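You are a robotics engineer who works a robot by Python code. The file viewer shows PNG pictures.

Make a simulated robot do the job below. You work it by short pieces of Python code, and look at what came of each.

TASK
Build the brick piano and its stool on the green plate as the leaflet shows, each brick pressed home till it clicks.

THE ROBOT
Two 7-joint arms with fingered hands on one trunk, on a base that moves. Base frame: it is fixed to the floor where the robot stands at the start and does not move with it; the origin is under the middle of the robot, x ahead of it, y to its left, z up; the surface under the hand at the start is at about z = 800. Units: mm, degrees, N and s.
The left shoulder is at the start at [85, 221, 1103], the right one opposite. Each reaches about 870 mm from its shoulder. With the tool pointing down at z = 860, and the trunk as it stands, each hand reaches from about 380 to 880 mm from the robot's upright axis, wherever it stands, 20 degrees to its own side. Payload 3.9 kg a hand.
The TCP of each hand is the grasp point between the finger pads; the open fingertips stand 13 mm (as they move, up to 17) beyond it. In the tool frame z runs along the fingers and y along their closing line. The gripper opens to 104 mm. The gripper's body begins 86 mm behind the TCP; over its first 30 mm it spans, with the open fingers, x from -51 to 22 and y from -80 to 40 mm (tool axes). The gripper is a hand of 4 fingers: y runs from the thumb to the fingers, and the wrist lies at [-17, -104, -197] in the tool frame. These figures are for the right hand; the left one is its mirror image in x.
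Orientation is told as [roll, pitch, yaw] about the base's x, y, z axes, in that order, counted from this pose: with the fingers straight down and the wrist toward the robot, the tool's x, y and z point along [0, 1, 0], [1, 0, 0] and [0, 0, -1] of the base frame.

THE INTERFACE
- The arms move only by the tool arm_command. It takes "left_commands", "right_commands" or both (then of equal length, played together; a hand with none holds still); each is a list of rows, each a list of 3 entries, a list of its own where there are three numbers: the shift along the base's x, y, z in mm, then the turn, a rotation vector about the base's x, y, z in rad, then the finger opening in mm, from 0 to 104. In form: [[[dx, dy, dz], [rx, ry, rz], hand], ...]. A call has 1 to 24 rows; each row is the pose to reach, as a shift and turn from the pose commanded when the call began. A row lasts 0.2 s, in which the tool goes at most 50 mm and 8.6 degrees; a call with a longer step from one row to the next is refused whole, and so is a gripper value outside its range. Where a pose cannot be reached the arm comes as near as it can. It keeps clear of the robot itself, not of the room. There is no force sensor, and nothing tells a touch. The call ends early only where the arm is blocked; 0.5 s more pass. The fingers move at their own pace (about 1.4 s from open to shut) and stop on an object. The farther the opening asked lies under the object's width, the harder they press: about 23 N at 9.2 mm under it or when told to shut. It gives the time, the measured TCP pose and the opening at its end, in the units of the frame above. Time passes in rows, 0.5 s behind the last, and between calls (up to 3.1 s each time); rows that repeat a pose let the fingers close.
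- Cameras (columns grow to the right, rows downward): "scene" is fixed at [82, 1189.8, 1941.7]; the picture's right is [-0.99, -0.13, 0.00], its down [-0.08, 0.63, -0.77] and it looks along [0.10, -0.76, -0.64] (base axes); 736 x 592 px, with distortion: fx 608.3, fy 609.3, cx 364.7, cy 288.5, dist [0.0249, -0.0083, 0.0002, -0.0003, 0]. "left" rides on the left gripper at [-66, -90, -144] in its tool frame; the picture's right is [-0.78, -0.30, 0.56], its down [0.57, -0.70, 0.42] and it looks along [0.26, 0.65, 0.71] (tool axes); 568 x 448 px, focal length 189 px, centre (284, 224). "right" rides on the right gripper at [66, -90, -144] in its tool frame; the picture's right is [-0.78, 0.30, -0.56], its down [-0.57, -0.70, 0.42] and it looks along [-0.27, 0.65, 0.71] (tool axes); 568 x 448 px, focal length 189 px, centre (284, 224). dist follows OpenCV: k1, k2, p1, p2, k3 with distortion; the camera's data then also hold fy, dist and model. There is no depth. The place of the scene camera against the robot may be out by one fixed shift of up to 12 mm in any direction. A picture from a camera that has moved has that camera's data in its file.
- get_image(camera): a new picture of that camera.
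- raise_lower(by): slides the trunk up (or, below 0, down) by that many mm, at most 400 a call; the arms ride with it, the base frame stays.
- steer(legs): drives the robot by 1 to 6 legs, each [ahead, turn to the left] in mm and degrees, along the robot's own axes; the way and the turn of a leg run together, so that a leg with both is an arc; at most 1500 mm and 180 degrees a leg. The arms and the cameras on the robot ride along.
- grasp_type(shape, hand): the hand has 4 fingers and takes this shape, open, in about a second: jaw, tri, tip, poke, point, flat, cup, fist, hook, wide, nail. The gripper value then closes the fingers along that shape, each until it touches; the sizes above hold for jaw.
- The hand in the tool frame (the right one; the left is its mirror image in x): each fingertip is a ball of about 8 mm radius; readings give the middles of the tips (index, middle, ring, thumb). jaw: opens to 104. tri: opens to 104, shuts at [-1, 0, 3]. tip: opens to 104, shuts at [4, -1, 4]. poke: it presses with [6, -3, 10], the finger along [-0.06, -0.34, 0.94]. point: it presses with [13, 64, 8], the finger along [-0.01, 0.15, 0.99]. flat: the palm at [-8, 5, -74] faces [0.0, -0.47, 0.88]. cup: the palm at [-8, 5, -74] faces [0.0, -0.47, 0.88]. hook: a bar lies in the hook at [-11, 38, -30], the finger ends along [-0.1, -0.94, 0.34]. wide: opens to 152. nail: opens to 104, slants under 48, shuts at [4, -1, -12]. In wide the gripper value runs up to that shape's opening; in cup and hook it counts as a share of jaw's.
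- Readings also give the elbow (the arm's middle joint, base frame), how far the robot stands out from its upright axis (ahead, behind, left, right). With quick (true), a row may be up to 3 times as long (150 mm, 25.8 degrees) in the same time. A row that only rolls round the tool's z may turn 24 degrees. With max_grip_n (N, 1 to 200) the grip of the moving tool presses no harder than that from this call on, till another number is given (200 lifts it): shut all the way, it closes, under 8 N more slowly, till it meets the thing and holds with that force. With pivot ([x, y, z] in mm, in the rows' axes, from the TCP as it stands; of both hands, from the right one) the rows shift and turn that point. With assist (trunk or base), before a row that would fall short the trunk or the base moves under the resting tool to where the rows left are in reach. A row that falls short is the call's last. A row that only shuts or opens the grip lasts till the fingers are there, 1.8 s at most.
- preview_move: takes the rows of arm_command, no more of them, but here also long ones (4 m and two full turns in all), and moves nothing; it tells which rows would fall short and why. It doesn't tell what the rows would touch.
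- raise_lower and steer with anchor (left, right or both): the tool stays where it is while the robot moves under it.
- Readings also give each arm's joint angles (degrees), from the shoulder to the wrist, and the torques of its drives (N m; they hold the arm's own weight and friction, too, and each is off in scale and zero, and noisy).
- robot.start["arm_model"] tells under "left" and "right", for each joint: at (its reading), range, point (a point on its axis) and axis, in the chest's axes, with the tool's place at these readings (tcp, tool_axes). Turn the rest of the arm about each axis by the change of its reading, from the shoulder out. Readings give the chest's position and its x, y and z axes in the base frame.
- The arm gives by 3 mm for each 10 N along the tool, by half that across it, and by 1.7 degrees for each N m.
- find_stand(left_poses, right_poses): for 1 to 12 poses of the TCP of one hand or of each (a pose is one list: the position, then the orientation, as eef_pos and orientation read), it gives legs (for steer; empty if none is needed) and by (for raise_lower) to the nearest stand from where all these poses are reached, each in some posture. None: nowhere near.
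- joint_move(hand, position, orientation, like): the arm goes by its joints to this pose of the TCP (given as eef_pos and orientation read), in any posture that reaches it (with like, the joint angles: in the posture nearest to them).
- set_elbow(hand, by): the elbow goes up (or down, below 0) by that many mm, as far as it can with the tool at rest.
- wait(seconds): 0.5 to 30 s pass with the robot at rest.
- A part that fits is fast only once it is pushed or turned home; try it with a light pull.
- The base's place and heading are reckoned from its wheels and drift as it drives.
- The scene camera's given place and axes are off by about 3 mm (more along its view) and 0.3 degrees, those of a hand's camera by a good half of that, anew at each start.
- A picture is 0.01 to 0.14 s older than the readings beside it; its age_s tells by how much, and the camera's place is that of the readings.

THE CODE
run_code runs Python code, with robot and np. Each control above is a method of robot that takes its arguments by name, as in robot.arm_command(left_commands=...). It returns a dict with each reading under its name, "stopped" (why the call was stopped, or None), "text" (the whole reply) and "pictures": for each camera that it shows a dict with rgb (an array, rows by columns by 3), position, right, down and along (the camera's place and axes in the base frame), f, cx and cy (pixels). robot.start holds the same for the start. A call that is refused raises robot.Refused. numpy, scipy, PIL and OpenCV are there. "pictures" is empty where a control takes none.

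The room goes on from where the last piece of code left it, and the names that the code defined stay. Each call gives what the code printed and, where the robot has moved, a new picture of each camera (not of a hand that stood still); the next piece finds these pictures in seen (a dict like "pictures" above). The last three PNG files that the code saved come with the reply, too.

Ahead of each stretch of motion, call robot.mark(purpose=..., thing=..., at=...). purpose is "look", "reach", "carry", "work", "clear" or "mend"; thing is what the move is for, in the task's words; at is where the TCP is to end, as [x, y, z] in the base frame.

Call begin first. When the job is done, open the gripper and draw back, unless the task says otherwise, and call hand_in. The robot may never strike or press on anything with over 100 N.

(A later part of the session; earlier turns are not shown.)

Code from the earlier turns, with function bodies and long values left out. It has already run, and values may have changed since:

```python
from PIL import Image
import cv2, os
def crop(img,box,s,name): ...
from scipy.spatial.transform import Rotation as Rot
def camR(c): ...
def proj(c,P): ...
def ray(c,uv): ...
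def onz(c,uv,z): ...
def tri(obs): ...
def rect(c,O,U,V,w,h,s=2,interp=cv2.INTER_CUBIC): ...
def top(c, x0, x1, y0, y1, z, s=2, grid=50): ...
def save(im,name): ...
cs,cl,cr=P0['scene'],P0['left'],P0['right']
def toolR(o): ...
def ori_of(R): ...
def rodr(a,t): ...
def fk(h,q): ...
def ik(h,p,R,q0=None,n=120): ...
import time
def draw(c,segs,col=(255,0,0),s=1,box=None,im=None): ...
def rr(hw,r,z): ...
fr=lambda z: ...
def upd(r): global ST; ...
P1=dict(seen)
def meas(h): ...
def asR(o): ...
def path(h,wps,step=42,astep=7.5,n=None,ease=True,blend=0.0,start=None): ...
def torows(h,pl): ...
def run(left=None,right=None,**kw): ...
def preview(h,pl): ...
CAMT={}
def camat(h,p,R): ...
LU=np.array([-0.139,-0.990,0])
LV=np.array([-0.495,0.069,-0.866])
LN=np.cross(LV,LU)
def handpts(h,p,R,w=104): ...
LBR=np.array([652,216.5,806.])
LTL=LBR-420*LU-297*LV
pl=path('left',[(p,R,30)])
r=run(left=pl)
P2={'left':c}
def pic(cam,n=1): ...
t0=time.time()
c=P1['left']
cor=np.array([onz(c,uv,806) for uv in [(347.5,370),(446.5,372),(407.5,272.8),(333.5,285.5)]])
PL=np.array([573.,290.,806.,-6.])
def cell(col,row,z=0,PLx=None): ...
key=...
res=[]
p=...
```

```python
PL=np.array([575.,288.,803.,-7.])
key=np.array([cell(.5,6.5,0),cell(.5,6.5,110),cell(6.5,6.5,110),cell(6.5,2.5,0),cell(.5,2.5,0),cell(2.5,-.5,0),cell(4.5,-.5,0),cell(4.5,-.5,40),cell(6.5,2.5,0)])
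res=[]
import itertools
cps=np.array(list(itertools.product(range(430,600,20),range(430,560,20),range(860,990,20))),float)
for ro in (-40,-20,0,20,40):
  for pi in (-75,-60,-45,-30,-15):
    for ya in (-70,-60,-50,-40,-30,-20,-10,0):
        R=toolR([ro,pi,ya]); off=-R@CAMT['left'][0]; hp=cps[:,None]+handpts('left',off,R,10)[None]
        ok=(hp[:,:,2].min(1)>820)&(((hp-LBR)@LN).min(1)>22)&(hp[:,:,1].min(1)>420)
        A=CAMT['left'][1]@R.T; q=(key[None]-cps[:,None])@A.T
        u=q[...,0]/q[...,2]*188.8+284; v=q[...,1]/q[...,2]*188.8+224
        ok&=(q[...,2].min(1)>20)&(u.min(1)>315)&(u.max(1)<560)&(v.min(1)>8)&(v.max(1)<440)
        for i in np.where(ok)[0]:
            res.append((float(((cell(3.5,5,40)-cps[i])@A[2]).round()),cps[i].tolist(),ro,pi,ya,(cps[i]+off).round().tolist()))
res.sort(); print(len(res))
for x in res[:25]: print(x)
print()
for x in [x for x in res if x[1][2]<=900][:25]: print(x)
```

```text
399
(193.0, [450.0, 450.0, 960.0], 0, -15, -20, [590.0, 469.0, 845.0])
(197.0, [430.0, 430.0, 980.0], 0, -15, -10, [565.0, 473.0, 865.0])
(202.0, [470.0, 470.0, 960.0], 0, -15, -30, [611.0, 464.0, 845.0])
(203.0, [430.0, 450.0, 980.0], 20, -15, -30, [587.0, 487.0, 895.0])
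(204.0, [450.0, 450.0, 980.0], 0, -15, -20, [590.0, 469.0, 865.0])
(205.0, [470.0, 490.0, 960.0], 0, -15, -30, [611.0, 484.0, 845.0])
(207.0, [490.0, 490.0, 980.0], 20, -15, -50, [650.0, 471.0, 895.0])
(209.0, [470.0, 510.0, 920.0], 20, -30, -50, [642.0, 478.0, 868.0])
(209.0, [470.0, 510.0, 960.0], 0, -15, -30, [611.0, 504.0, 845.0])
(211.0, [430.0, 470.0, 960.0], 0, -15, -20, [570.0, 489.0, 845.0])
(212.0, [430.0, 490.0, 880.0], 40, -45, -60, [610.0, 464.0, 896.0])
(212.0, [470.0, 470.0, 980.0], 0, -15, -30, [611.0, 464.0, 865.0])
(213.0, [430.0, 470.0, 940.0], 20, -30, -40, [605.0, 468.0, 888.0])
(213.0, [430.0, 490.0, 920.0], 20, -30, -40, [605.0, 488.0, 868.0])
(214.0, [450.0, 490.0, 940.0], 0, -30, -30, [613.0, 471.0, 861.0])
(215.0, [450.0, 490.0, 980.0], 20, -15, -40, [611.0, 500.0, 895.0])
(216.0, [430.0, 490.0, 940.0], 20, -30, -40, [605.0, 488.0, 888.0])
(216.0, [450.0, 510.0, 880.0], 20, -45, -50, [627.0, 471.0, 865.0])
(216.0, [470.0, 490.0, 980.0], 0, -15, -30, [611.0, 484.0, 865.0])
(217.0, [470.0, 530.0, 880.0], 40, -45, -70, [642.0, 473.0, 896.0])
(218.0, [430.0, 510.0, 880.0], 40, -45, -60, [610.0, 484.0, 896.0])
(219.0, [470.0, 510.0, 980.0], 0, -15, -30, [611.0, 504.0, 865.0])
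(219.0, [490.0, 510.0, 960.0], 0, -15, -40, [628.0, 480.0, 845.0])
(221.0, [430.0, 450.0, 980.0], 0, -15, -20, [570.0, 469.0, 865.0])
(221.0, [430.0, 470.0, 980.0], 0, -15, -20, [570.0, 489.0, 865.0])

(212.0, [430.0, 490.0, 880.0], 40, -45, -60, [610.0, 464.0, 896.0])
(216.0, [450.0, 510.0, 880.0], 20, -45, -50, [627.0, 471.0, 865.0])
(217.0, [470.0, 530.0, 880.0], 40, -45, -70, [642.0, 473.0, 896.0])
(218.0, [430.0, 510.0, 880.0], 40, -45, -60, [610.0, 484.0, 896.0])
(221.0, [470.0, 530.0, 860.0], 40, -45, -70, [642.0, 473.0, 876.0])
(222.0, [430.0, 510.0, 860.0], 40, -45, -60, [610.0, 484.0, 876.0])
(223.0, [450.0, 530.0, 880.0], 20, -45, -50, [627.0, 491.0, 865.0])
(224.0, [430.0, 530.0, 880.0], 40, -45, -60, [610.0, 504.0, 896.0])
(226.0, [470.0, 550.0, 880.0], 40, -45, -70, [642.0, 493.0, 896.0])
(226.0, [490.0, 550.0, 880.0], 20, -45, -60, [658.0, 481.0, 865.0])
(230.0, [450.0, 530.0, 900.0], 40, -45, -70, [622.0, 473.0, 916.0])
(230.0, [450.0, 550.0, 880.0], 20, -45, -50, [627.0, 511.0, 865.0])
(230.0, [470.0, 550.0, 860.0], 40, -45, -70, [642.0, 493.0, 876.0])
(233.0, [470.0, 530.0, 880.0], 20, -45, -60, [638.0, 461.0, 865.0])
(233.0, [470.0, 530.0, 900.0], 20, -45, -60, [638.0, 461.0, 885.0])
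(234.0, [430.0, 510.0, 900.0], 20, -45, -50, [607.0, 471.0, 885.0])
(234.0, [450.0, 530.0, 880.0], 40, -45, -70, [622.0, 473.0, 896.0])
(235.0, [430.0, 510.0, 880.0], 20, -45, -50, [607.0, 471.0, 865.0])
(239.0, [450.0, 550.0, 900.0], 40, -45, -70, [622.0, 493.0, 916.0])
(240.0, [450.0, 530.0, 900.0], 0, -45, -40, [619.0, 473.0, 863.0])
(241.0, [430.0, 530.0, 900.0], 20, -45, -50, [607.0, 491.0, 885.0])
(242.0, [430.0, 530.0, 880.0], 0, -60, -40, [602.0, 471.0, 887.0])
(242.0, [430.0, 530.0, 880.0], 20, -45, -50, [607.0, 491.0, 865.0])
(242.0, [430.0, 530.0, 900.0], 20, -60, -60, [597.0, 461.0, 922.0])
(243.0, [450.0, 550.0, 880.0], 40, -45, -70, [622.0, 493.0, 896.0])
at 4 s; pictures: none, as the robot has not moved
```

```python
from scipy.ndimage import map_coordinates, gaussian_filter
SH=4.2; SR=4.7; GAP=0.15
# type: (shape, n along local x (rows), n along local y (cols), height, studs?)
TY={'base':('box',8,8,6.4,1),'b26':('box',2,6,19.2,1),'p12':('box',1,2,6.4,1),'r11':('cyl',1,1,19.2,1),'p43':('box',4,3,6.4,1),'p26':('box',2,6,6.4,1),
    't12':('box',1,2,6.4,0),'t13':('box',1,3,6.4,0),'b23':('box',2,3,19.2,1),'b22':('box',2,2,19.2,1),'s22':('slope',2,2,19.2,1),'rp11':('cyl',1,1,6.4,1),'r22':('cyl',2,2,19.2,1),'p22':('box',2,2,6.4,1)}
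SLIP=3.4
def studs(t):
    sh,nx,ny,h,st=TY[t]
    if not st: return np.zeros((0,2))
    s=np.array([[(i-(nx-1)/2)*16,(j-(ny-1)/2)*16] for i in range(nx) for j in range(ny)])
    return s[s[:,0]>0] if sh=='slope' else s
def poseR(q): return Rot.from_euler('z',q[3],degrees=True).as_matrix()@Rot.from_euler('xy',q[4:6] if len(q)>4 else [0,0],degrees=True).as_matrix()
def poly(t):
    sh,nx,ny,h,st=TY[t]; a=nx*8-GAP; b=ny*8-GAP
    if sh=='box': prof=[(-a,0),(a,0),(a,h),(-a,h)]
    else: prof=[(-a,0),(a,0),(a,h),(0,h),(-a,SLIP)]
    n=len(prof); pl=[(np.array([0,1.,0]),b),(np.array([0,-1.,0]),b)]; E=[]
    for i in range(n):
        p,q=np.array(prof[i]),np.array(prof[(i+1)%n]); d=q-p; m=np.array([d[1],0,-d[0]]); m/=np.linalg.norm(m); pl.append((m,m@[p[0],0,p[1]]))
    for i in range(n):
        p,q=prof[i],prof[(i+1)%n]
        E.append((np.array([p[0],b,p[1]]),np.array([q[0],b,q[1]]),0,2+i)); E.append((np.array([p[0],-b,p[1]]),np.array([q[0],-b,q[1]]),1,2+i))
        E.append((np.array([p[0],-b,p[1]]),np.array([p[0],b,p[1]]),2+i,2+(i-1)%n))
    return pl,E
def hitcyl(o,d,cx,cy,r,z0,z1):
    ox=o[0]-cx;oy=o[1]-cy; A=d[:,0]**2+d[:,1]**2+1e-12; B=ox*d[:,0]+oy*d[:,1]; C=ox*ox+oy*oy-r*r; D=B*B-A*C
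    sq=np.sqrt(np.maximum(D,0)); t0=(-B-sq)/A; t1=(-B+sq)/A
    dz=np.where(np.abs(d[:,2])<1e-9,1e-9,d[:,2]); ta=(z0-o[2])/dz; tb=(z1-o[2])/dz
    tn=np.maximum(t0,np.minimum(ta,tb)); tf=np.minimum(t1,np.maximum(ta,tb))
    return np.where((D>0)&(tn<tf)&(tn>0),tn,np.inf)
def hit(t,q,O,Dr,grow=0.,sgrow=None):
    R=poseR(q); o=R.T@(O-np.array(q[:3])); d=Dr@R; sh,nx,ny,h,st=TY[t]
    if sgrow is None: sgrow=grow
    if sh=='cyl': T=hitcyl(o,d,0,0,nx*8-GAP+grow,-grow,h+grow)
    else:
        tn=np.full(len(d),-np.inf); tf=np.full(len(d),np.inf)
        for m,k in poly(t)[0]:
            dn=d@m; dn=np.where(np.abs(dn)<1e-9,1e-9,dn); tt=(k+grow-m@o)/dn
            tn=np.where(dn<0,np.maximum(tn,tt),tn); tf=np.where(dn>0,np.minimum(tf,tt),tf)
        T=np.where((tn<tf)&(tn>0),tn,np.inf)
    for s in studs(t): T=np.minimum(T,hitcyl(o,d,s[0],s[1],SR+sgrow,h,h+SH+sgrow))
    return T
def hitcap(O,Dr,a,b,r):
    T=np.full(len(Dr),np.inf)
    for s in np.linspace(0,1,max(2,int(np.linalg.norm(b-a)/4))):
        cc=a+(b-a)*s-O; B=Dr@cc; D=B*B-(cc@cc-r*r); T=np.minimum(T,np.where(D>0,B-np.sqrt(np.maximum(D,0))*0.0,np.inf))
    return T
def cyledges(o,cx,cy,r,z0,z1,ds,kinds):
    P=[];Tn=[];K=[]
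    n=max(10,int(2*np.pi*r/ds)); a=np.arange(n)*2*np.pi/n; u=np.stack([np.cos(a),np.sin(a),0*a],1); tg=np.stack([-np.sin(a),np.cos(a),0*a],1); c0=np.array([cx,cy,0])
    front=((o-(c0+r*u))*u).sum(1)>0
    for i in range(n):
        if o[2]>z1 or front[i]: P.append(c0+r*u[i]+[0,0,z1]);Tn.append(tg[i]);K.append(kinds[1] if front[i] else kinds[0])
        if front[i] and kinds[2]: P.append(c0+r*u[i]+[0,0,z0]);Tn.append(tg[i]);K.append(kinds[2])
    v=o[:2]-[cx,cy]; L=np.linalg.norm(v)
    if L>r:
        for sg in(1,-1):
            an=np.arctan2(v[1],v[0])+sg*np.arccos(r/L)
            for z in np.arange(z0+ds/2,z1,ds): P.append(np.array([cx+r*np.cos(an),cy+r*np.sin(an),z]));Tn.append(np.array([0,0,1.]));K.append(kinds[0])
    return P,Tn,K
def edges(t,q,O,ds=1.2):
    # kinds: s silhouette, b bottom silhouette, i inner, u stud
    R=poseR(q); o=R.T@(O-np.array(q[:3])); sh,nx,ny,h,st=TY[t]; P=[];Tn=[];K=[]
    if sh=='cyl': P,Tn,K=cyledges(o,0,0,nx*8-GAP,0,h,ds,'sib')
    else:
        pl,E=poly(t); vis=[m@o>k for m,k in pl]
        for a,b,f1,f2 in E:
            if not(vis[f1] or vis[f2]): continue
            L=np.linalg.norm(b-a); n=max(2,int(L/ds)); k='i' if vis[f1] and vis[f2] else('b' if a[2]==0 and b[2]==0 else 's')
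            for s in (np.arange(n)+.5)/n:
                if min(s,1-s)*L>0.9: P.append(a+(b-a)*s);Tn.append((b-a)/L);K.append(k)
    for s in studs(t):
        a,b,k=cyledges(o,s[0],s[1],SR,h,h+SH,ds,['u','v',None]); P+=a;Tn+=b;K+=k
    return np.array(P),np.array(Tn),np.array(K)
def visedges(c,t,q,others=(),caps=(),ds=1.2,margin=1.0):
    O=c['position']; P,Tn,K=edges(t,q,O,ds); R=poseR(q); W=P@R.T+q[:3]; d=W-O; L=np.linalg.norm(d,axis=1); d/=L[:,None]
    ok=hit(t,q,O,d,-0.05)>L-0.6
    body=np.isin(K,['s','b','i'])
    ok&=~(body&(hit(t,q,O,d,-3,margin)<L-0.5)&(P[:,2]<=TY[t][3]))
    # stud outlines that stand against the background
    st0=TY[t]; TY['_']=st0[:4]+(0,); behind=hit('_',q,O,d,0.8)<np.inf
    K=np.where((K=='u')&~behind,'U',K)
    for t2,q2 in others: ok&=hit(t2,q2,O,d,-0.3,margin*0.5)>L-0.8
    for a,b,r in caps: ok&=hitcap(O,d,a,b,r)>L+4
    uv=proj(c,W); ok&=(uv[:,0]>4)&(uv[:,0]<c['rgb'].shape[1]-4)&(uv[:,1]>4)&(uv[:,1]<c['rgb'].shape[0]-4)
    if c.get('mask') is not None:
        ii=np.clip(np.round(uv).astype(int),0,[c['rgb'].shape[1]-1,c['rgb'].shape[0]-1]); ok&=~c['mask'][ii[:,1],ii[:,0]]
    return P[ok],Tn[ok],K[ok]
OFF=-0.5   # pixel centre convention
def prj(c,W): return proj(c,W)+OFF
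def feat(c):
    if 'F' not in c: c['F']=[cv2.GaussianBlur(c['rgb'][...,k].astype(np.float32),(0,0),0.5) for k in range(3)]
    return c['F']
def search(c,uv,nrm,tg,rng):
    s=np.arange(-rng-1,rng+1.01,0.25); F=feat(c); prof=0
    for w,al in((.25,-1),(.5,0),(.25,1)):
        X=(uv[:,None]+s[None,:,None]*nrm[:,None]+al*tg[:,None]).astype(np.float32)
        prof=prof+w*np.stack([cv2.remap(f,X[...,0],X[...,1],cv2.INTER_CUBIC) for f in F],-1)
    g=np.linalg.norm(prof[:,4:]-prof[:,:-4],axis=-1); s=s[2:-2]
    pk=(g[:,1:-1]>=g[:,:-2])&(g[:,1:-1]>=g[:,2:]); sc=np.where(pk,g[:,1:-1]*np.exp(-0.5*(s[1:-1]/(rng*0.8))**2),0)
    i=sc.argmax(1)+1; j=np.arange(len(uv)); a,b,cc=g[j,i-1],g[j,i],g[j,i+1]
    return s[i]+0.25*np.clip(0.5*(a-cc)/(a-2*b+cc-1e-6),-1,1), np.where(sc.max(1)>0,b,0)
def fit(cams,t,q0,free=(0,1,3),others=(),caps=(),rngs=(4,3,2,1.5,1.5),kw=dict(s=1,b=0.7,i=0.5,U=0.5),prior=None,verbose=True,cw=None):
    q=np.zeros(6); q[:len(q0)]=q0; qi=q.copy(); free=list(free)
    if TY[t][:2]==('cyl',1) and 3 in free: free.remove(3)
    for rng in rngs:
        obs=[]
        for ci,c in enumerate(cams):
            P,Tn,K=visedges(c,t,q,others,caps); m=np.isin(K,list(kw)); P,Tn,K=P[m],Tn[m],K[m]
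            if len(P)<3: continue
            R=poseR(q); W=P@R.T+q[:3]; uv=prj(c,W); tg=prj(c,W+0.1*Tn@R.T)-uv; ln=np.linalg.norm(tg,axis=1,keepdims=True); tg/=ln; nr=tg[:,::-1]*[1,-1]
            s,g=search(c,uv,nr,tg,rng); w=np.array([kw[k] for k in K])*np.clip((g-3)/14,0,1)*np.sqrt(np.minimum(1,ln[:,0]*12))*(1 if cw is None else cw[ci])
            obs.append((c,P,uv+s[:,None]*nr,nr,w))
        def resid(x):
            qq=q.copy(); qq[free]=x; R=poseR(qq)
            r=[((prj(c,P@R.T+qq[:3])-m)*nr).sum(1) for c,P,m,nr,w in obs]
            return np.concatenate(r)
        w0=np.concatenate([o[4] for o in obs]); x=q[free].copy(); sc=max(0.4,rng/4)
        pw=np.array([1/(prior[k] if prior and k in prior else 30.) for k in free])*1.5
        for it in range(6):
            r=resid(x); J=np.stack([(resid(x+np.eye(len(x))[k]*0.01)-r)/0.01 for k in range(len(x))],1)
            w=w0**2/(1+(r/sc)**2); Hh=J.T@(J*w[:,None])+np.diag(pw**2)
            x=x-np.linalg.solve(Hh,J.T@(w*r)+pw**2*(x-qi[free]))
        q[free]=x
    r=resid(x); sd=np.sqrt(np.diag(np.linalg.inv(Hh)))*1.0
    info=dict(n=int((w0>0.2).sum()),inl=float((w0*(np.abs(r)<0.6)).sum()/w0.sum()),score=float((w0*np.exp(-(r/0.6)**2)).sum()),sd=sd)
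    if verbose: print(t,q,'n',info['n'],'inl %.2f'%info['inl'],'sd',sd)
    fit.info=info
    return q
def view(c,objs,ctr=None,half=60,s=6,caps=(),others=(),gain=1.,gamma=1.,kinds='sbiUuv',plain=False):
    if ctr is None: ctr=np.array(objs[0][1][:3])+[0,0,TY[objs[0][0]][3]/2]
    u=prj(c,np.array(ctr,float)) if len(ctr)==3 else np.array(ctr); hx,hy=(half,half) if np.isscalar(half) else half
    x0,y0=int(u[0]-hx),int(u[1]-hy)
    im=Image.fromarray((np.clip((c['rgb']/255.*gain),0,1)**gamma*255).astype(np.uint8)).crop((x0,y0,x0+2*hx,y0+2*hy)); im=np.array(im.resize((2*hx*s,2*hy*s),Image.BICUBIC)); im0=im.copy()
    cols=[(255,255,0),(0,255,255),(255,0,255),(255,80,80),(80,80,255)]
    for k,(t,q) in enumerate(objs):
        q=np.r_[q,0,0][:6]
        P,Tn,K=visedges(c,t,q,[o for j,o in enumerate(objs) if j!=k]+list(others),caps,margin=0)
        if not len(P): continue
        uv=(prj(c,P@poseR(q).T+q[:3])+0.5-[x0,y0])*s-0.5
        for a,kk in zip(uv,K):
            if kk in kinds: cv2.circle(im,tuple(np.round(a*16).astype(int)),14,cols[k%5],-1,cv2.LINE_AA,4)
    return np.hstack([im0,im]) if plain else im
def tile(ims,n=2):
    H=max(i.shape[0] for i in ims);W=max(i.shape[1] for i in ims)
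    ims=[np.pad(i,((0,H-i.shape[0]+2),(0,W-i.shape[1]+2),(0,0))) for i in ims]
    while len(ims)%n: ims.append(ims[0]*0)
    return np.vstack([np.hstack(ims[i:i+n]) for i in range(0,len(ims),n)])
P1['right']=pic('right',2)
c=P1['left']
qb=fit([c],'base',[575,288,797,-7],free=(0,1,2,3))
qb0=fit([cl],'base',[575,288,797,-7],free=(0,1,2,3),caps=[])
cams=[P1['left'],P1['right']]
q1=fit(cams,'b26',[848,-28,802,-21],free=(0,1,2,3),rngs=(6,5,4,3,2,1.5,1.5))
q2=fit(cams,'t13',[724,27,802,12],free=(0,1,2,3),rngs=(6,5,4,3,2,1.5,1.5))
save(view(c,[('base',qb)],half=70,s=7),'a.png')
save(tile([view(k,[o],half=50,s=6) for o in(('b26',q1),('t13',q2)) for k in cams]),'b.png')
```

```text
base [572.87 287.95 796.62  -6.49   0.     0.  ] n 416 inl 0.96 sd [0.11 0.13 0.52 0.12]
base [572.78 292.11 796.13  -6.14   0.     0.  ] n 539 inl 0.79 sd [0.31 0.54 1.17 0.28]
b26 [846.76 -39.81 803.75 -19.96   0.     0.  ] n 442 inl 0.84 sd [0.59 0.54 0.69 0.66]
t13 [720.95  21.04 807.13  12.24   0.     0.  ] n 294 inl 0.71 sd [0.42 0.43 0.8  1.07]
at 4 s; pictures: a.png, b.png
```

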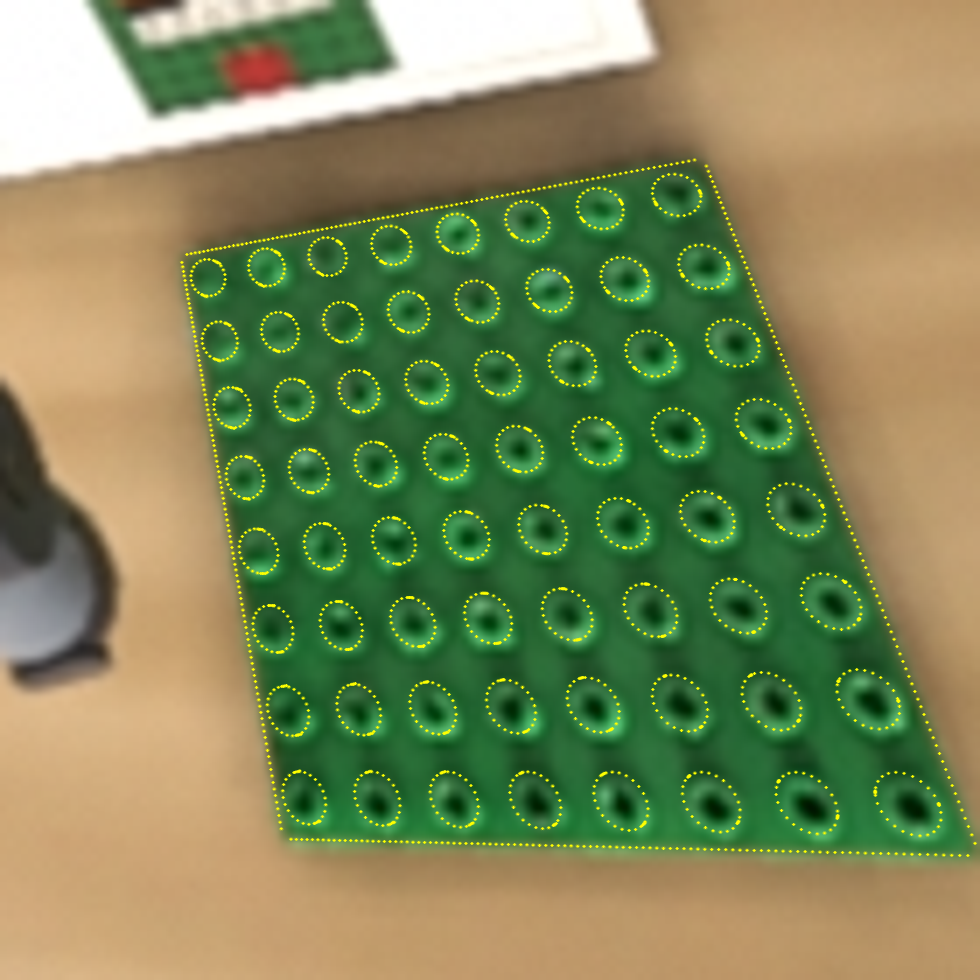

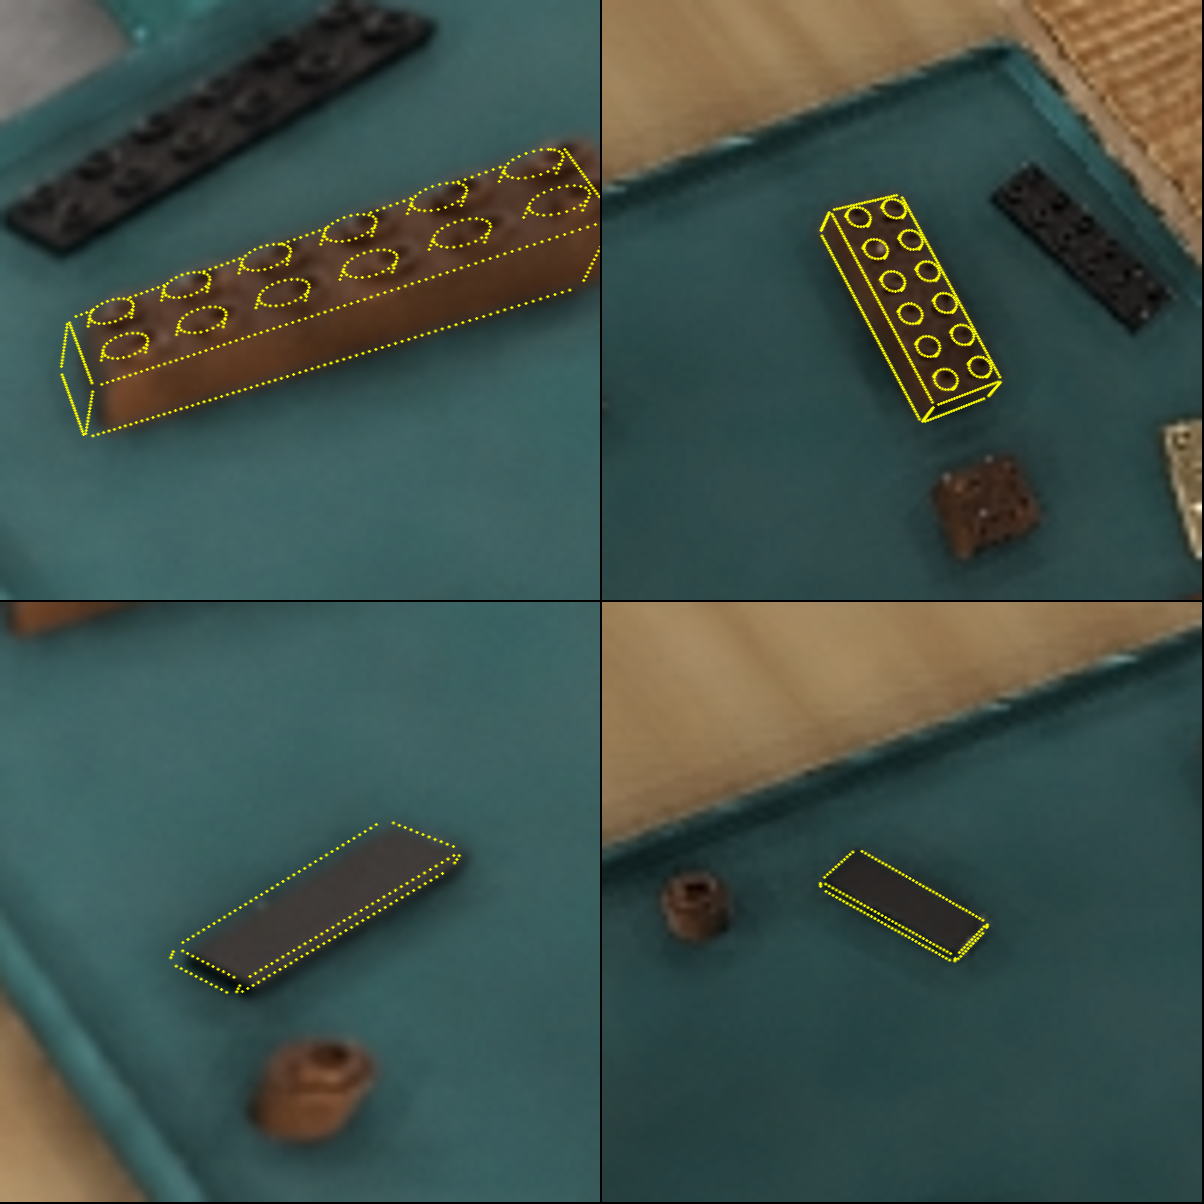

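```python
PL=np.array([572.9,288.,803.,-6.5])
robot.mark(purpose="reach",thing="brown 2x6 brick",at=[847,-40,815])
r=upd(robot.grasp_type(shape='tri',hand='right')); print(r['right_fingertips'],r['right_width'],r['right_eef_pos'])
R=toolR([20,-42,-50]); cp=np.array([458,508,892.]); pL=cp-R@CAMT['left'][0]; print(pL, proj(camat('left',pL,R),key).round().tolist())
pll=path('left',[(pL,R,12)],n=14)
print([(float(((handpts('left',a,b,g)-LBR)@LN).min().round()),float(handpts('left',a,b,g)[:,2].min().round())) for a,b,g in pll])
r=preview('left',pll)
plr=path('right',[([847,-40,885],-20,58)],n=14)
r=preview('right',plr)
```

```text
[[12.5, 59.1, 3.5], [-10.6, 60.1, 4.2], [-30.4, -7.7, -49.6], [0.6, -60.3, 0.6]] 103.9 [692.7, -165.3, 1126.3]
[634.74 469.51 869.05] [[400.0, 200.0], [326.0, 142.0], [367.0, 93.0], [494.0, 106.0], [456.0, 176.0], [552.0, 108.0], [565.0, 79.0], [518.0, 43.0], [494.0, 106.0]]
[(33.0, 958.0), (34.0, 948.0), (36.0, 938.0), (38.0, 928.0), (41.0, 918.0), (43.0, 908.0), (46.0, 899.0), (50.0, 889.0), (51.0, 879.0), (50.0, 869.0), (49.0, 860.0), (48.0, 850.0), (47.0, 842.0), (47.0, 839.0)]
every row is in reach
left fingertips at the last pose, as now bent (base frame): [[641.0, 448.0, 880.0], [653.0, 463.0, 886.0], [662.0, 480.0, 893.0], [624.0, 482.0, 852.0]]
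every row is in reach
right fingertips at the last pose, as now bent (base frame): [[906.0, -49.0, 883.0], [899.0, -71.0, 882.0], [829.0, -66.0, 935.0], [790.0, -20.0, 884.0]]
at 5 s; pictures: scene
```

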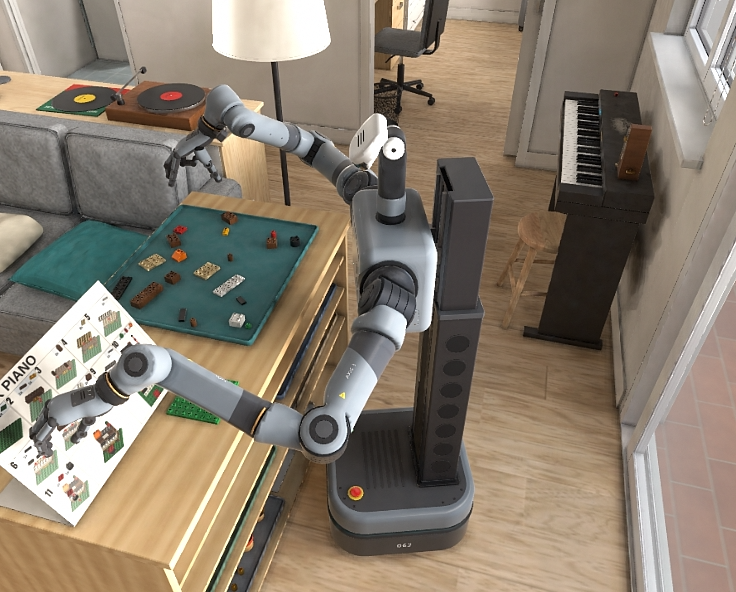

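```python
plr=path('right',[([847,-40,868],-20,58)],n=14)
r=run(left=pll,right=plr)
print(r['text'])
cL=pic('left',2); cR=pic('right',2)
save(view(cR,[('b26',q1)],half=(80,70),s=8),'a.png')
save(view(cL,[('base',qb)],half=(110,70),s=6),'b.png')
```

```text
left at [634.5 468.3 870.7] [20.0, -42.0, -50.2] w 12.6 err [-0.24 -1.21  1.65] [-0.  -0.  -0.2] t 9.2
right at [847.8 -40.5 867.4] [0.0, -0.1, -20.0] w 58.2 err [ 0.8 -0.5 -0.6] [-0.03 -0.09  0.  ] t 9.2
time: 9.2
left_eef_pos: [634.5, 468.3, 870.7]
left_orientation: [20.0, -42.0, -50.2]
left_width: 12.6
left_shape: jaw
left_fingertips: [[-8.7, 13.6, 4.2], [11.1, 14.2, 3.8], [31.2, 15.1, 0.2], [0.1, -15.2, 2.8]]
left_joint angles: [21.1, 87.0, -51.5, 93.0, 23.7, 38.9, 35.2]
left_joint torques: [11.22, 9.01, 7.73, 0.36, 0.14, 0.94, 0.17]
left_elbow: [144.8, 537.5, 1074.1]
right_eef_pos: [847.8, -40.5, 867.4]
right_orientation: [0.0, -0.1, -20.0]
right_width: 58.2
right_shape: tri
right_fingertips: [[10.5, 36.0, 3.6], [-10.3, 36.9, 3.8], [-30.1, -7.2, -54.5], [-0.2, -37.0, 3.0]]
right_joint angles: [57.2, 42.2, -51.8, 85.3, 33.0, -87.4, 78.5]
right_joint torques: [18.07, 4.43, 9.24, 2.61, -1.41, 0.18, -0.04]
right_elbow: [504.3, -272.2, 1010.4]
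left joints allow a turn about the tool's z of: [260.0, -290.0]
right joints allow a turn about the tool's z of: [70.0, -120.0]
trunk travel left (down, up): [-550.0, 390.0]
robot x, y, heading: [111.8, 11.1, 11.7]
stands out: [769.0, 243.0, 568.0, 433.0]
chest position: [112.7, 10.7, 1097.8]
chest axes: [[0.9789, 0.2046, -0.0002], [-0.2046, 0.9789, -0.0001], [0.0001, 0.0001, 1.0]]
at 9 s; pictures: scene, right, left, a.png, b.png
```

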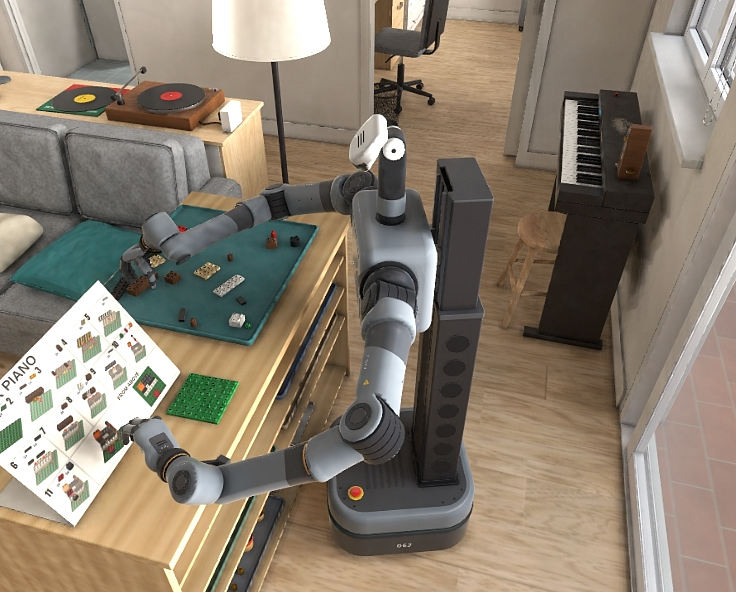

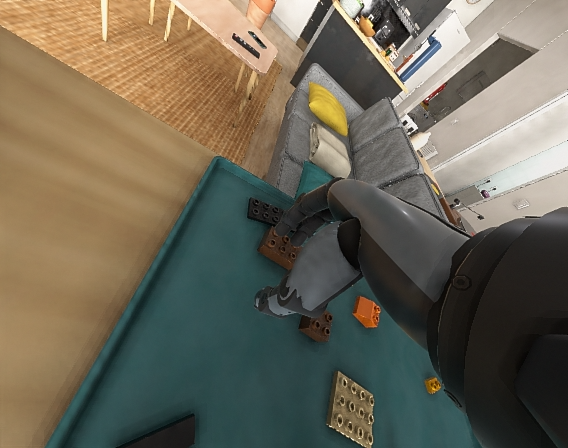

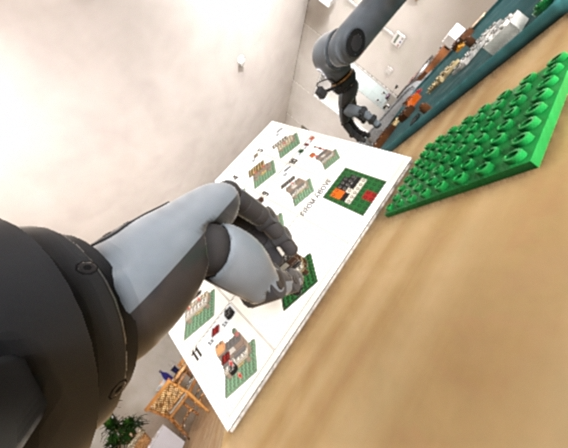

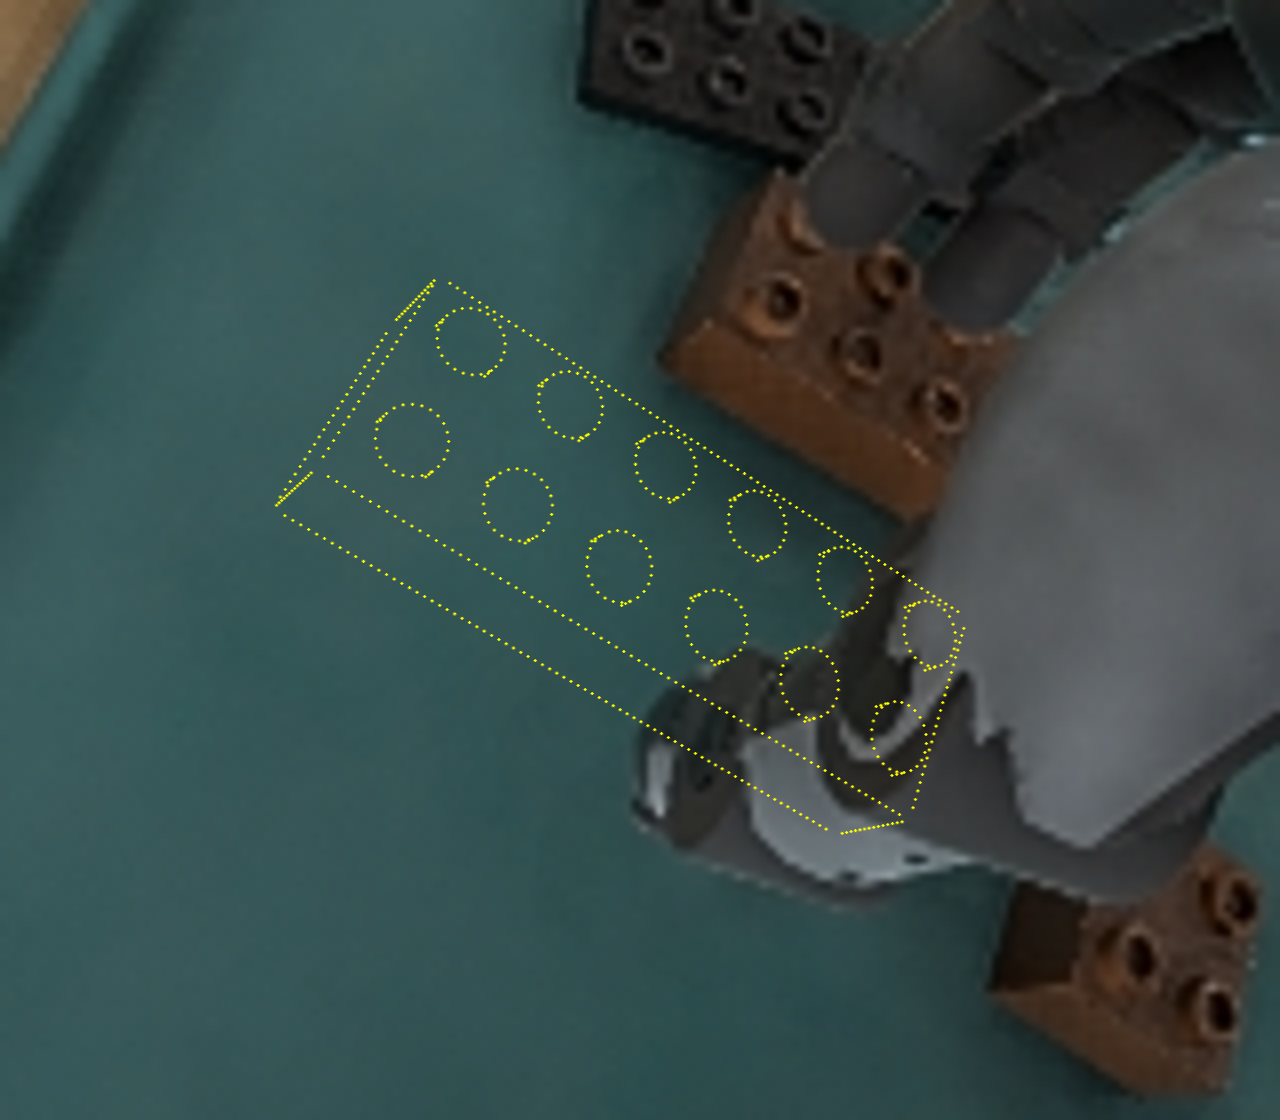

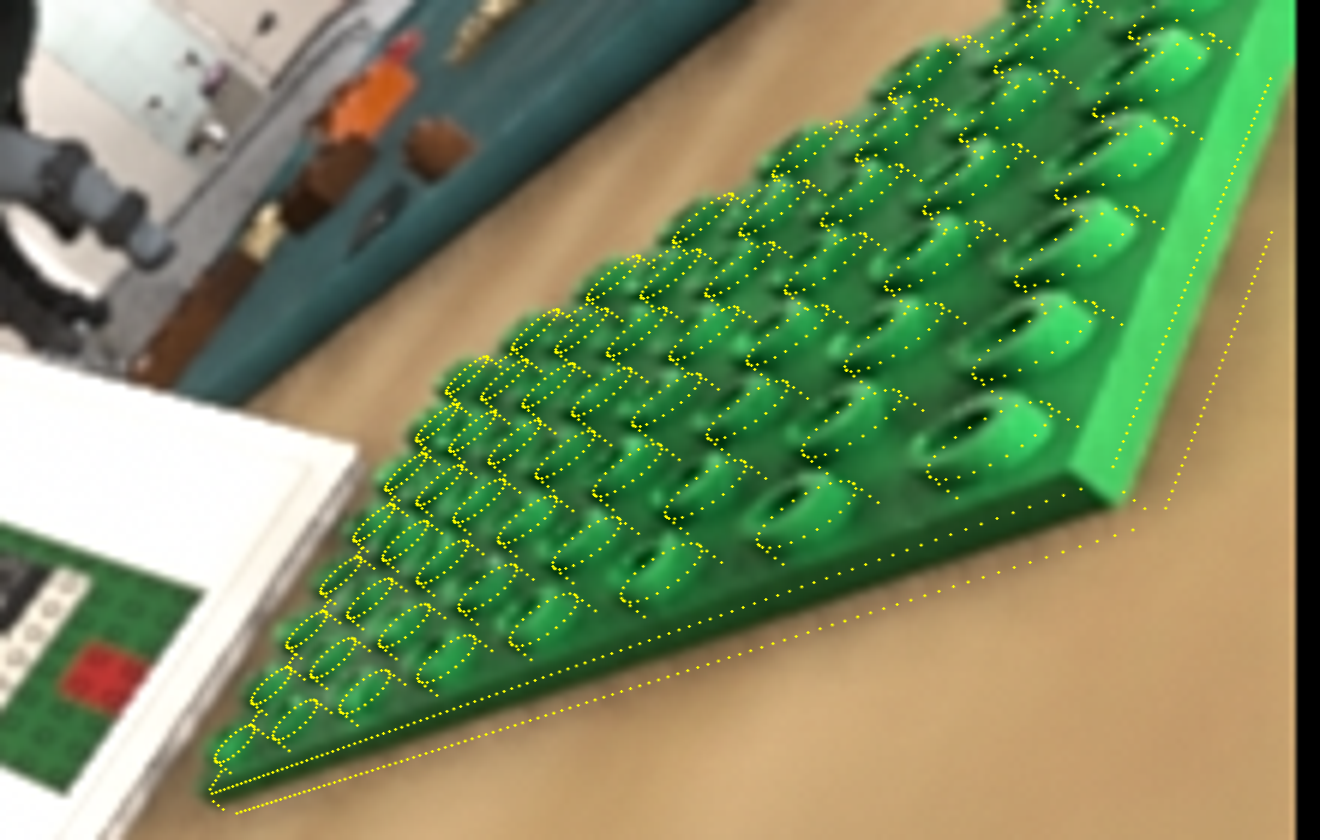

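```python
cS=pic('scene')
a=np.array(Image.fromarray(cs['rgb']).crop((95,225,215,335)).resize((720,660),Image.LANCZOS))
b=np.array(Image.fromarray(cS['rgb']).crop((95,225,215,335)).resize((720,660),Image.LANCZOS))
save(np.hstack([a,b]),'a.png')
save(np.hstack([top(P1['right'],680,1000,-260,100,815,2),top(cR,680,1000,-260,100,815,2)]),'b.png')
crop(cL['rgb'],(310,60,450,170),8,'c.png')
print(cR['position'],cR['along'])
```

```text
[ 785.5   53.3 1011.5] [ 0.52 -0.47 -0.71]
at 9 s; pictures: a.png, b.png, c.png
```

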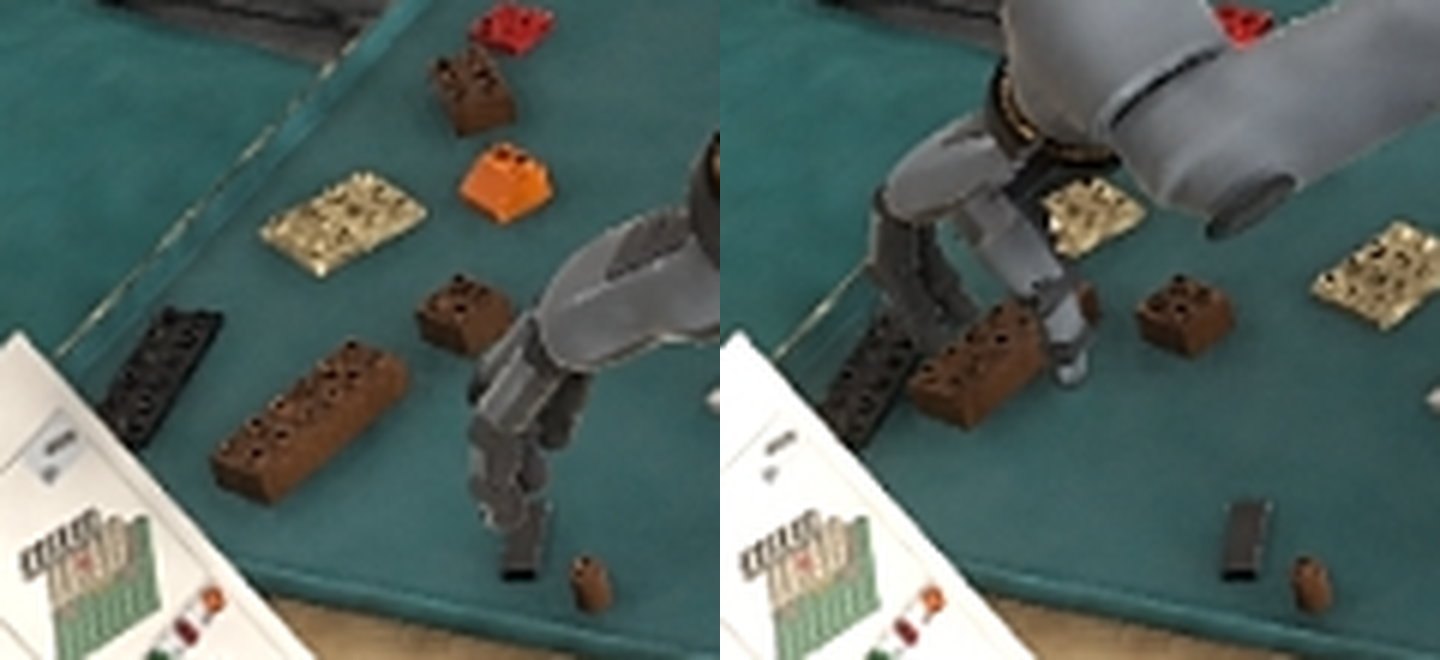

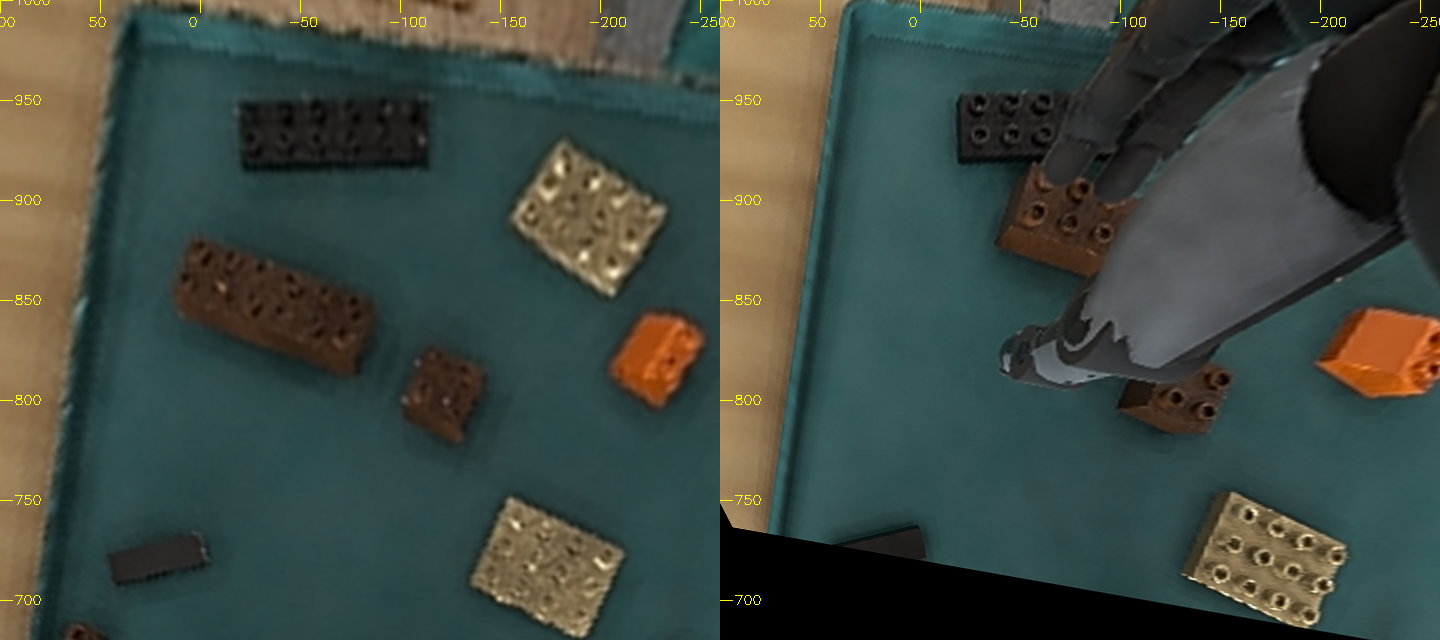

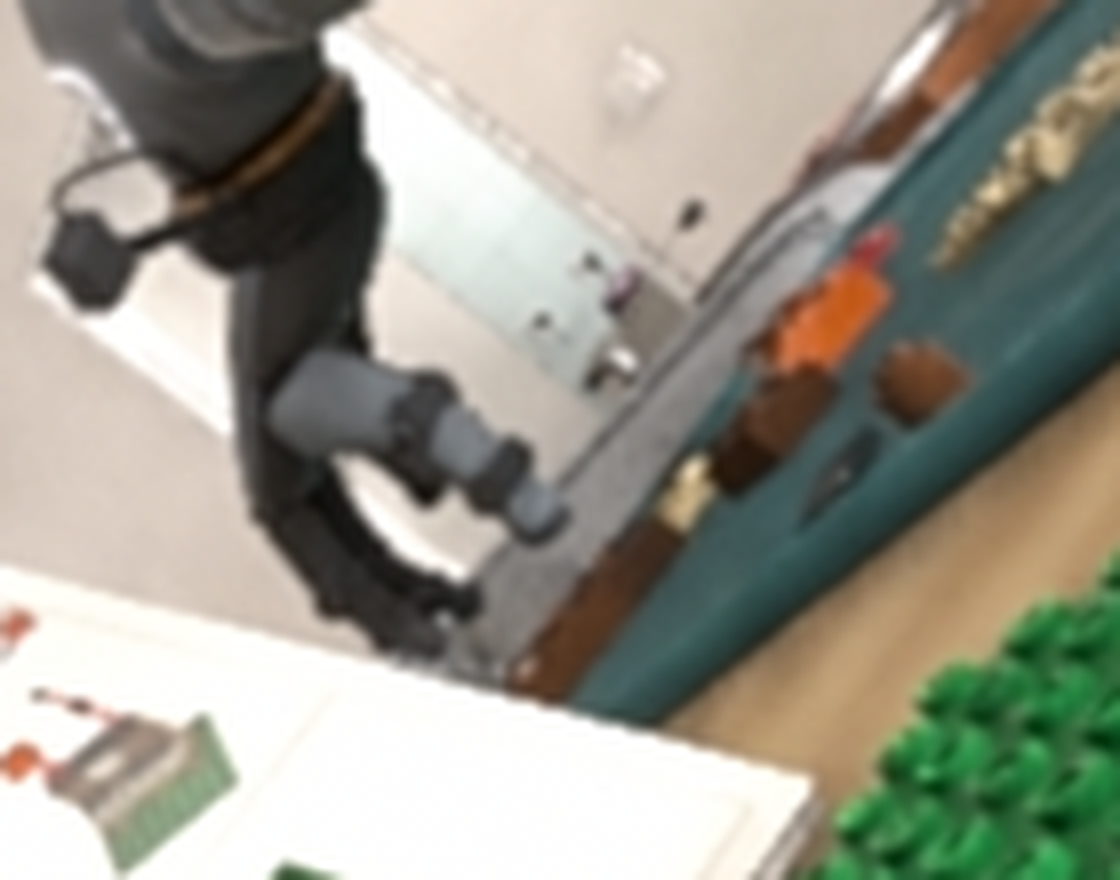

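```python
def graymask(c,sat=0.16,dil=2):
    im=cv2.GaussianBlur(c['rgb'].astype(np.float32),(0,0),0.8); mx=im.max(2); mn=im.min(2)
    m=((mx-mn)<sat*mx+2).astype(np.uint8)
    m=cv2.morphologyEx(m,cv2.MORPH_OPEN,np.ones((4,4),np.uint8)); m=cv2.morphologyEx(m,cv2.MORPH_CLOSE,np.ones((3,3),np.uint8))
    return cv2.dilate(m,cv2.getStructuringElement(cv2.MORPH_ELLIPSE,(2*dil+1,2*dil+1)))>0
cR['mask']=graymask(cR,0.22)
q1=fit([cR],'b26',[873,-87,803.5,-20],free=(0,1,3),rngs=(6,5,4,3,2,1.5,1.5))
print('tray z from two right views')
for t,q in [('p43',[721,-172,803,68]),('b22',[803,-118,803,-20]),('p26',[937,-64,803,2]),('s22',[822,-225,803,-125])]:
    c2=dict(cR); 
    if t=='p26': c2['mask']=None
    fit([c2,P1['right']],t,q,free=(0,1,2,3),rngs=(6,5,4,3,2,1.5,1.5))
qbL=fit([cL],'base',[573,288,800,-6.5],free=(0,1,2,3),rngs=(6,5,4,3,2,1.5,1.5),kw=dict(s=1,b=1,i=1,U=1))
qbL6=fit([cL],'base',qbL,free=(0,1,2,3,4,5),rngs=(2,1.5,1.5),kw=dict(s=1,b=1,i=1,U=1))
save(view(cR,[('b26',q1)],half=(60,50),s=9),'a.png')
save(view(cL,[('base',qbL6)],half=(110,80),s=6),'b.png')
```

```text
b26 [871.95 -89.6  803.5  -17.91   0.     0.  ] n 91 inl 0.68 sd [1.   0.66 2.04]
tray z from two right views
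p43 [ 718.41 -175.8   808.19   64.98    0.      0.  ] n 466 inl 0.76 sd [0.16 0.32 0.37 0.4 ]
b22 [ 803.82 -124.59  807.23  -23.67    0.      0.  ] n 254 inl 0.80 sd [0.28 0.6  0.78 1.3 ]
p26 [938.6  -69.41 807.12   0.06   0.     0.  ] n 436 inl 0.65 sd [1.29 0.56 1.61 0.93]
s22 [ 823.67 -230.26  808.05 -123.15    0.      0.  ] n 362 inl 0.76 sd [0.31 0.69 0.59 1.76]
base [575.49 285.2  797.6   -6.16   0.     0.  ] n 534 inl 0.86 sd [0.18 0.44 0.24 0.09]
base [575.3  285.31 797.65  -6.19  -0.04   0.17] n 535 inl 0.87 sd [0.29 0.72 0.33 0.1  0.12 0.11]
at 9 s; pictures: a.png, b.png
```

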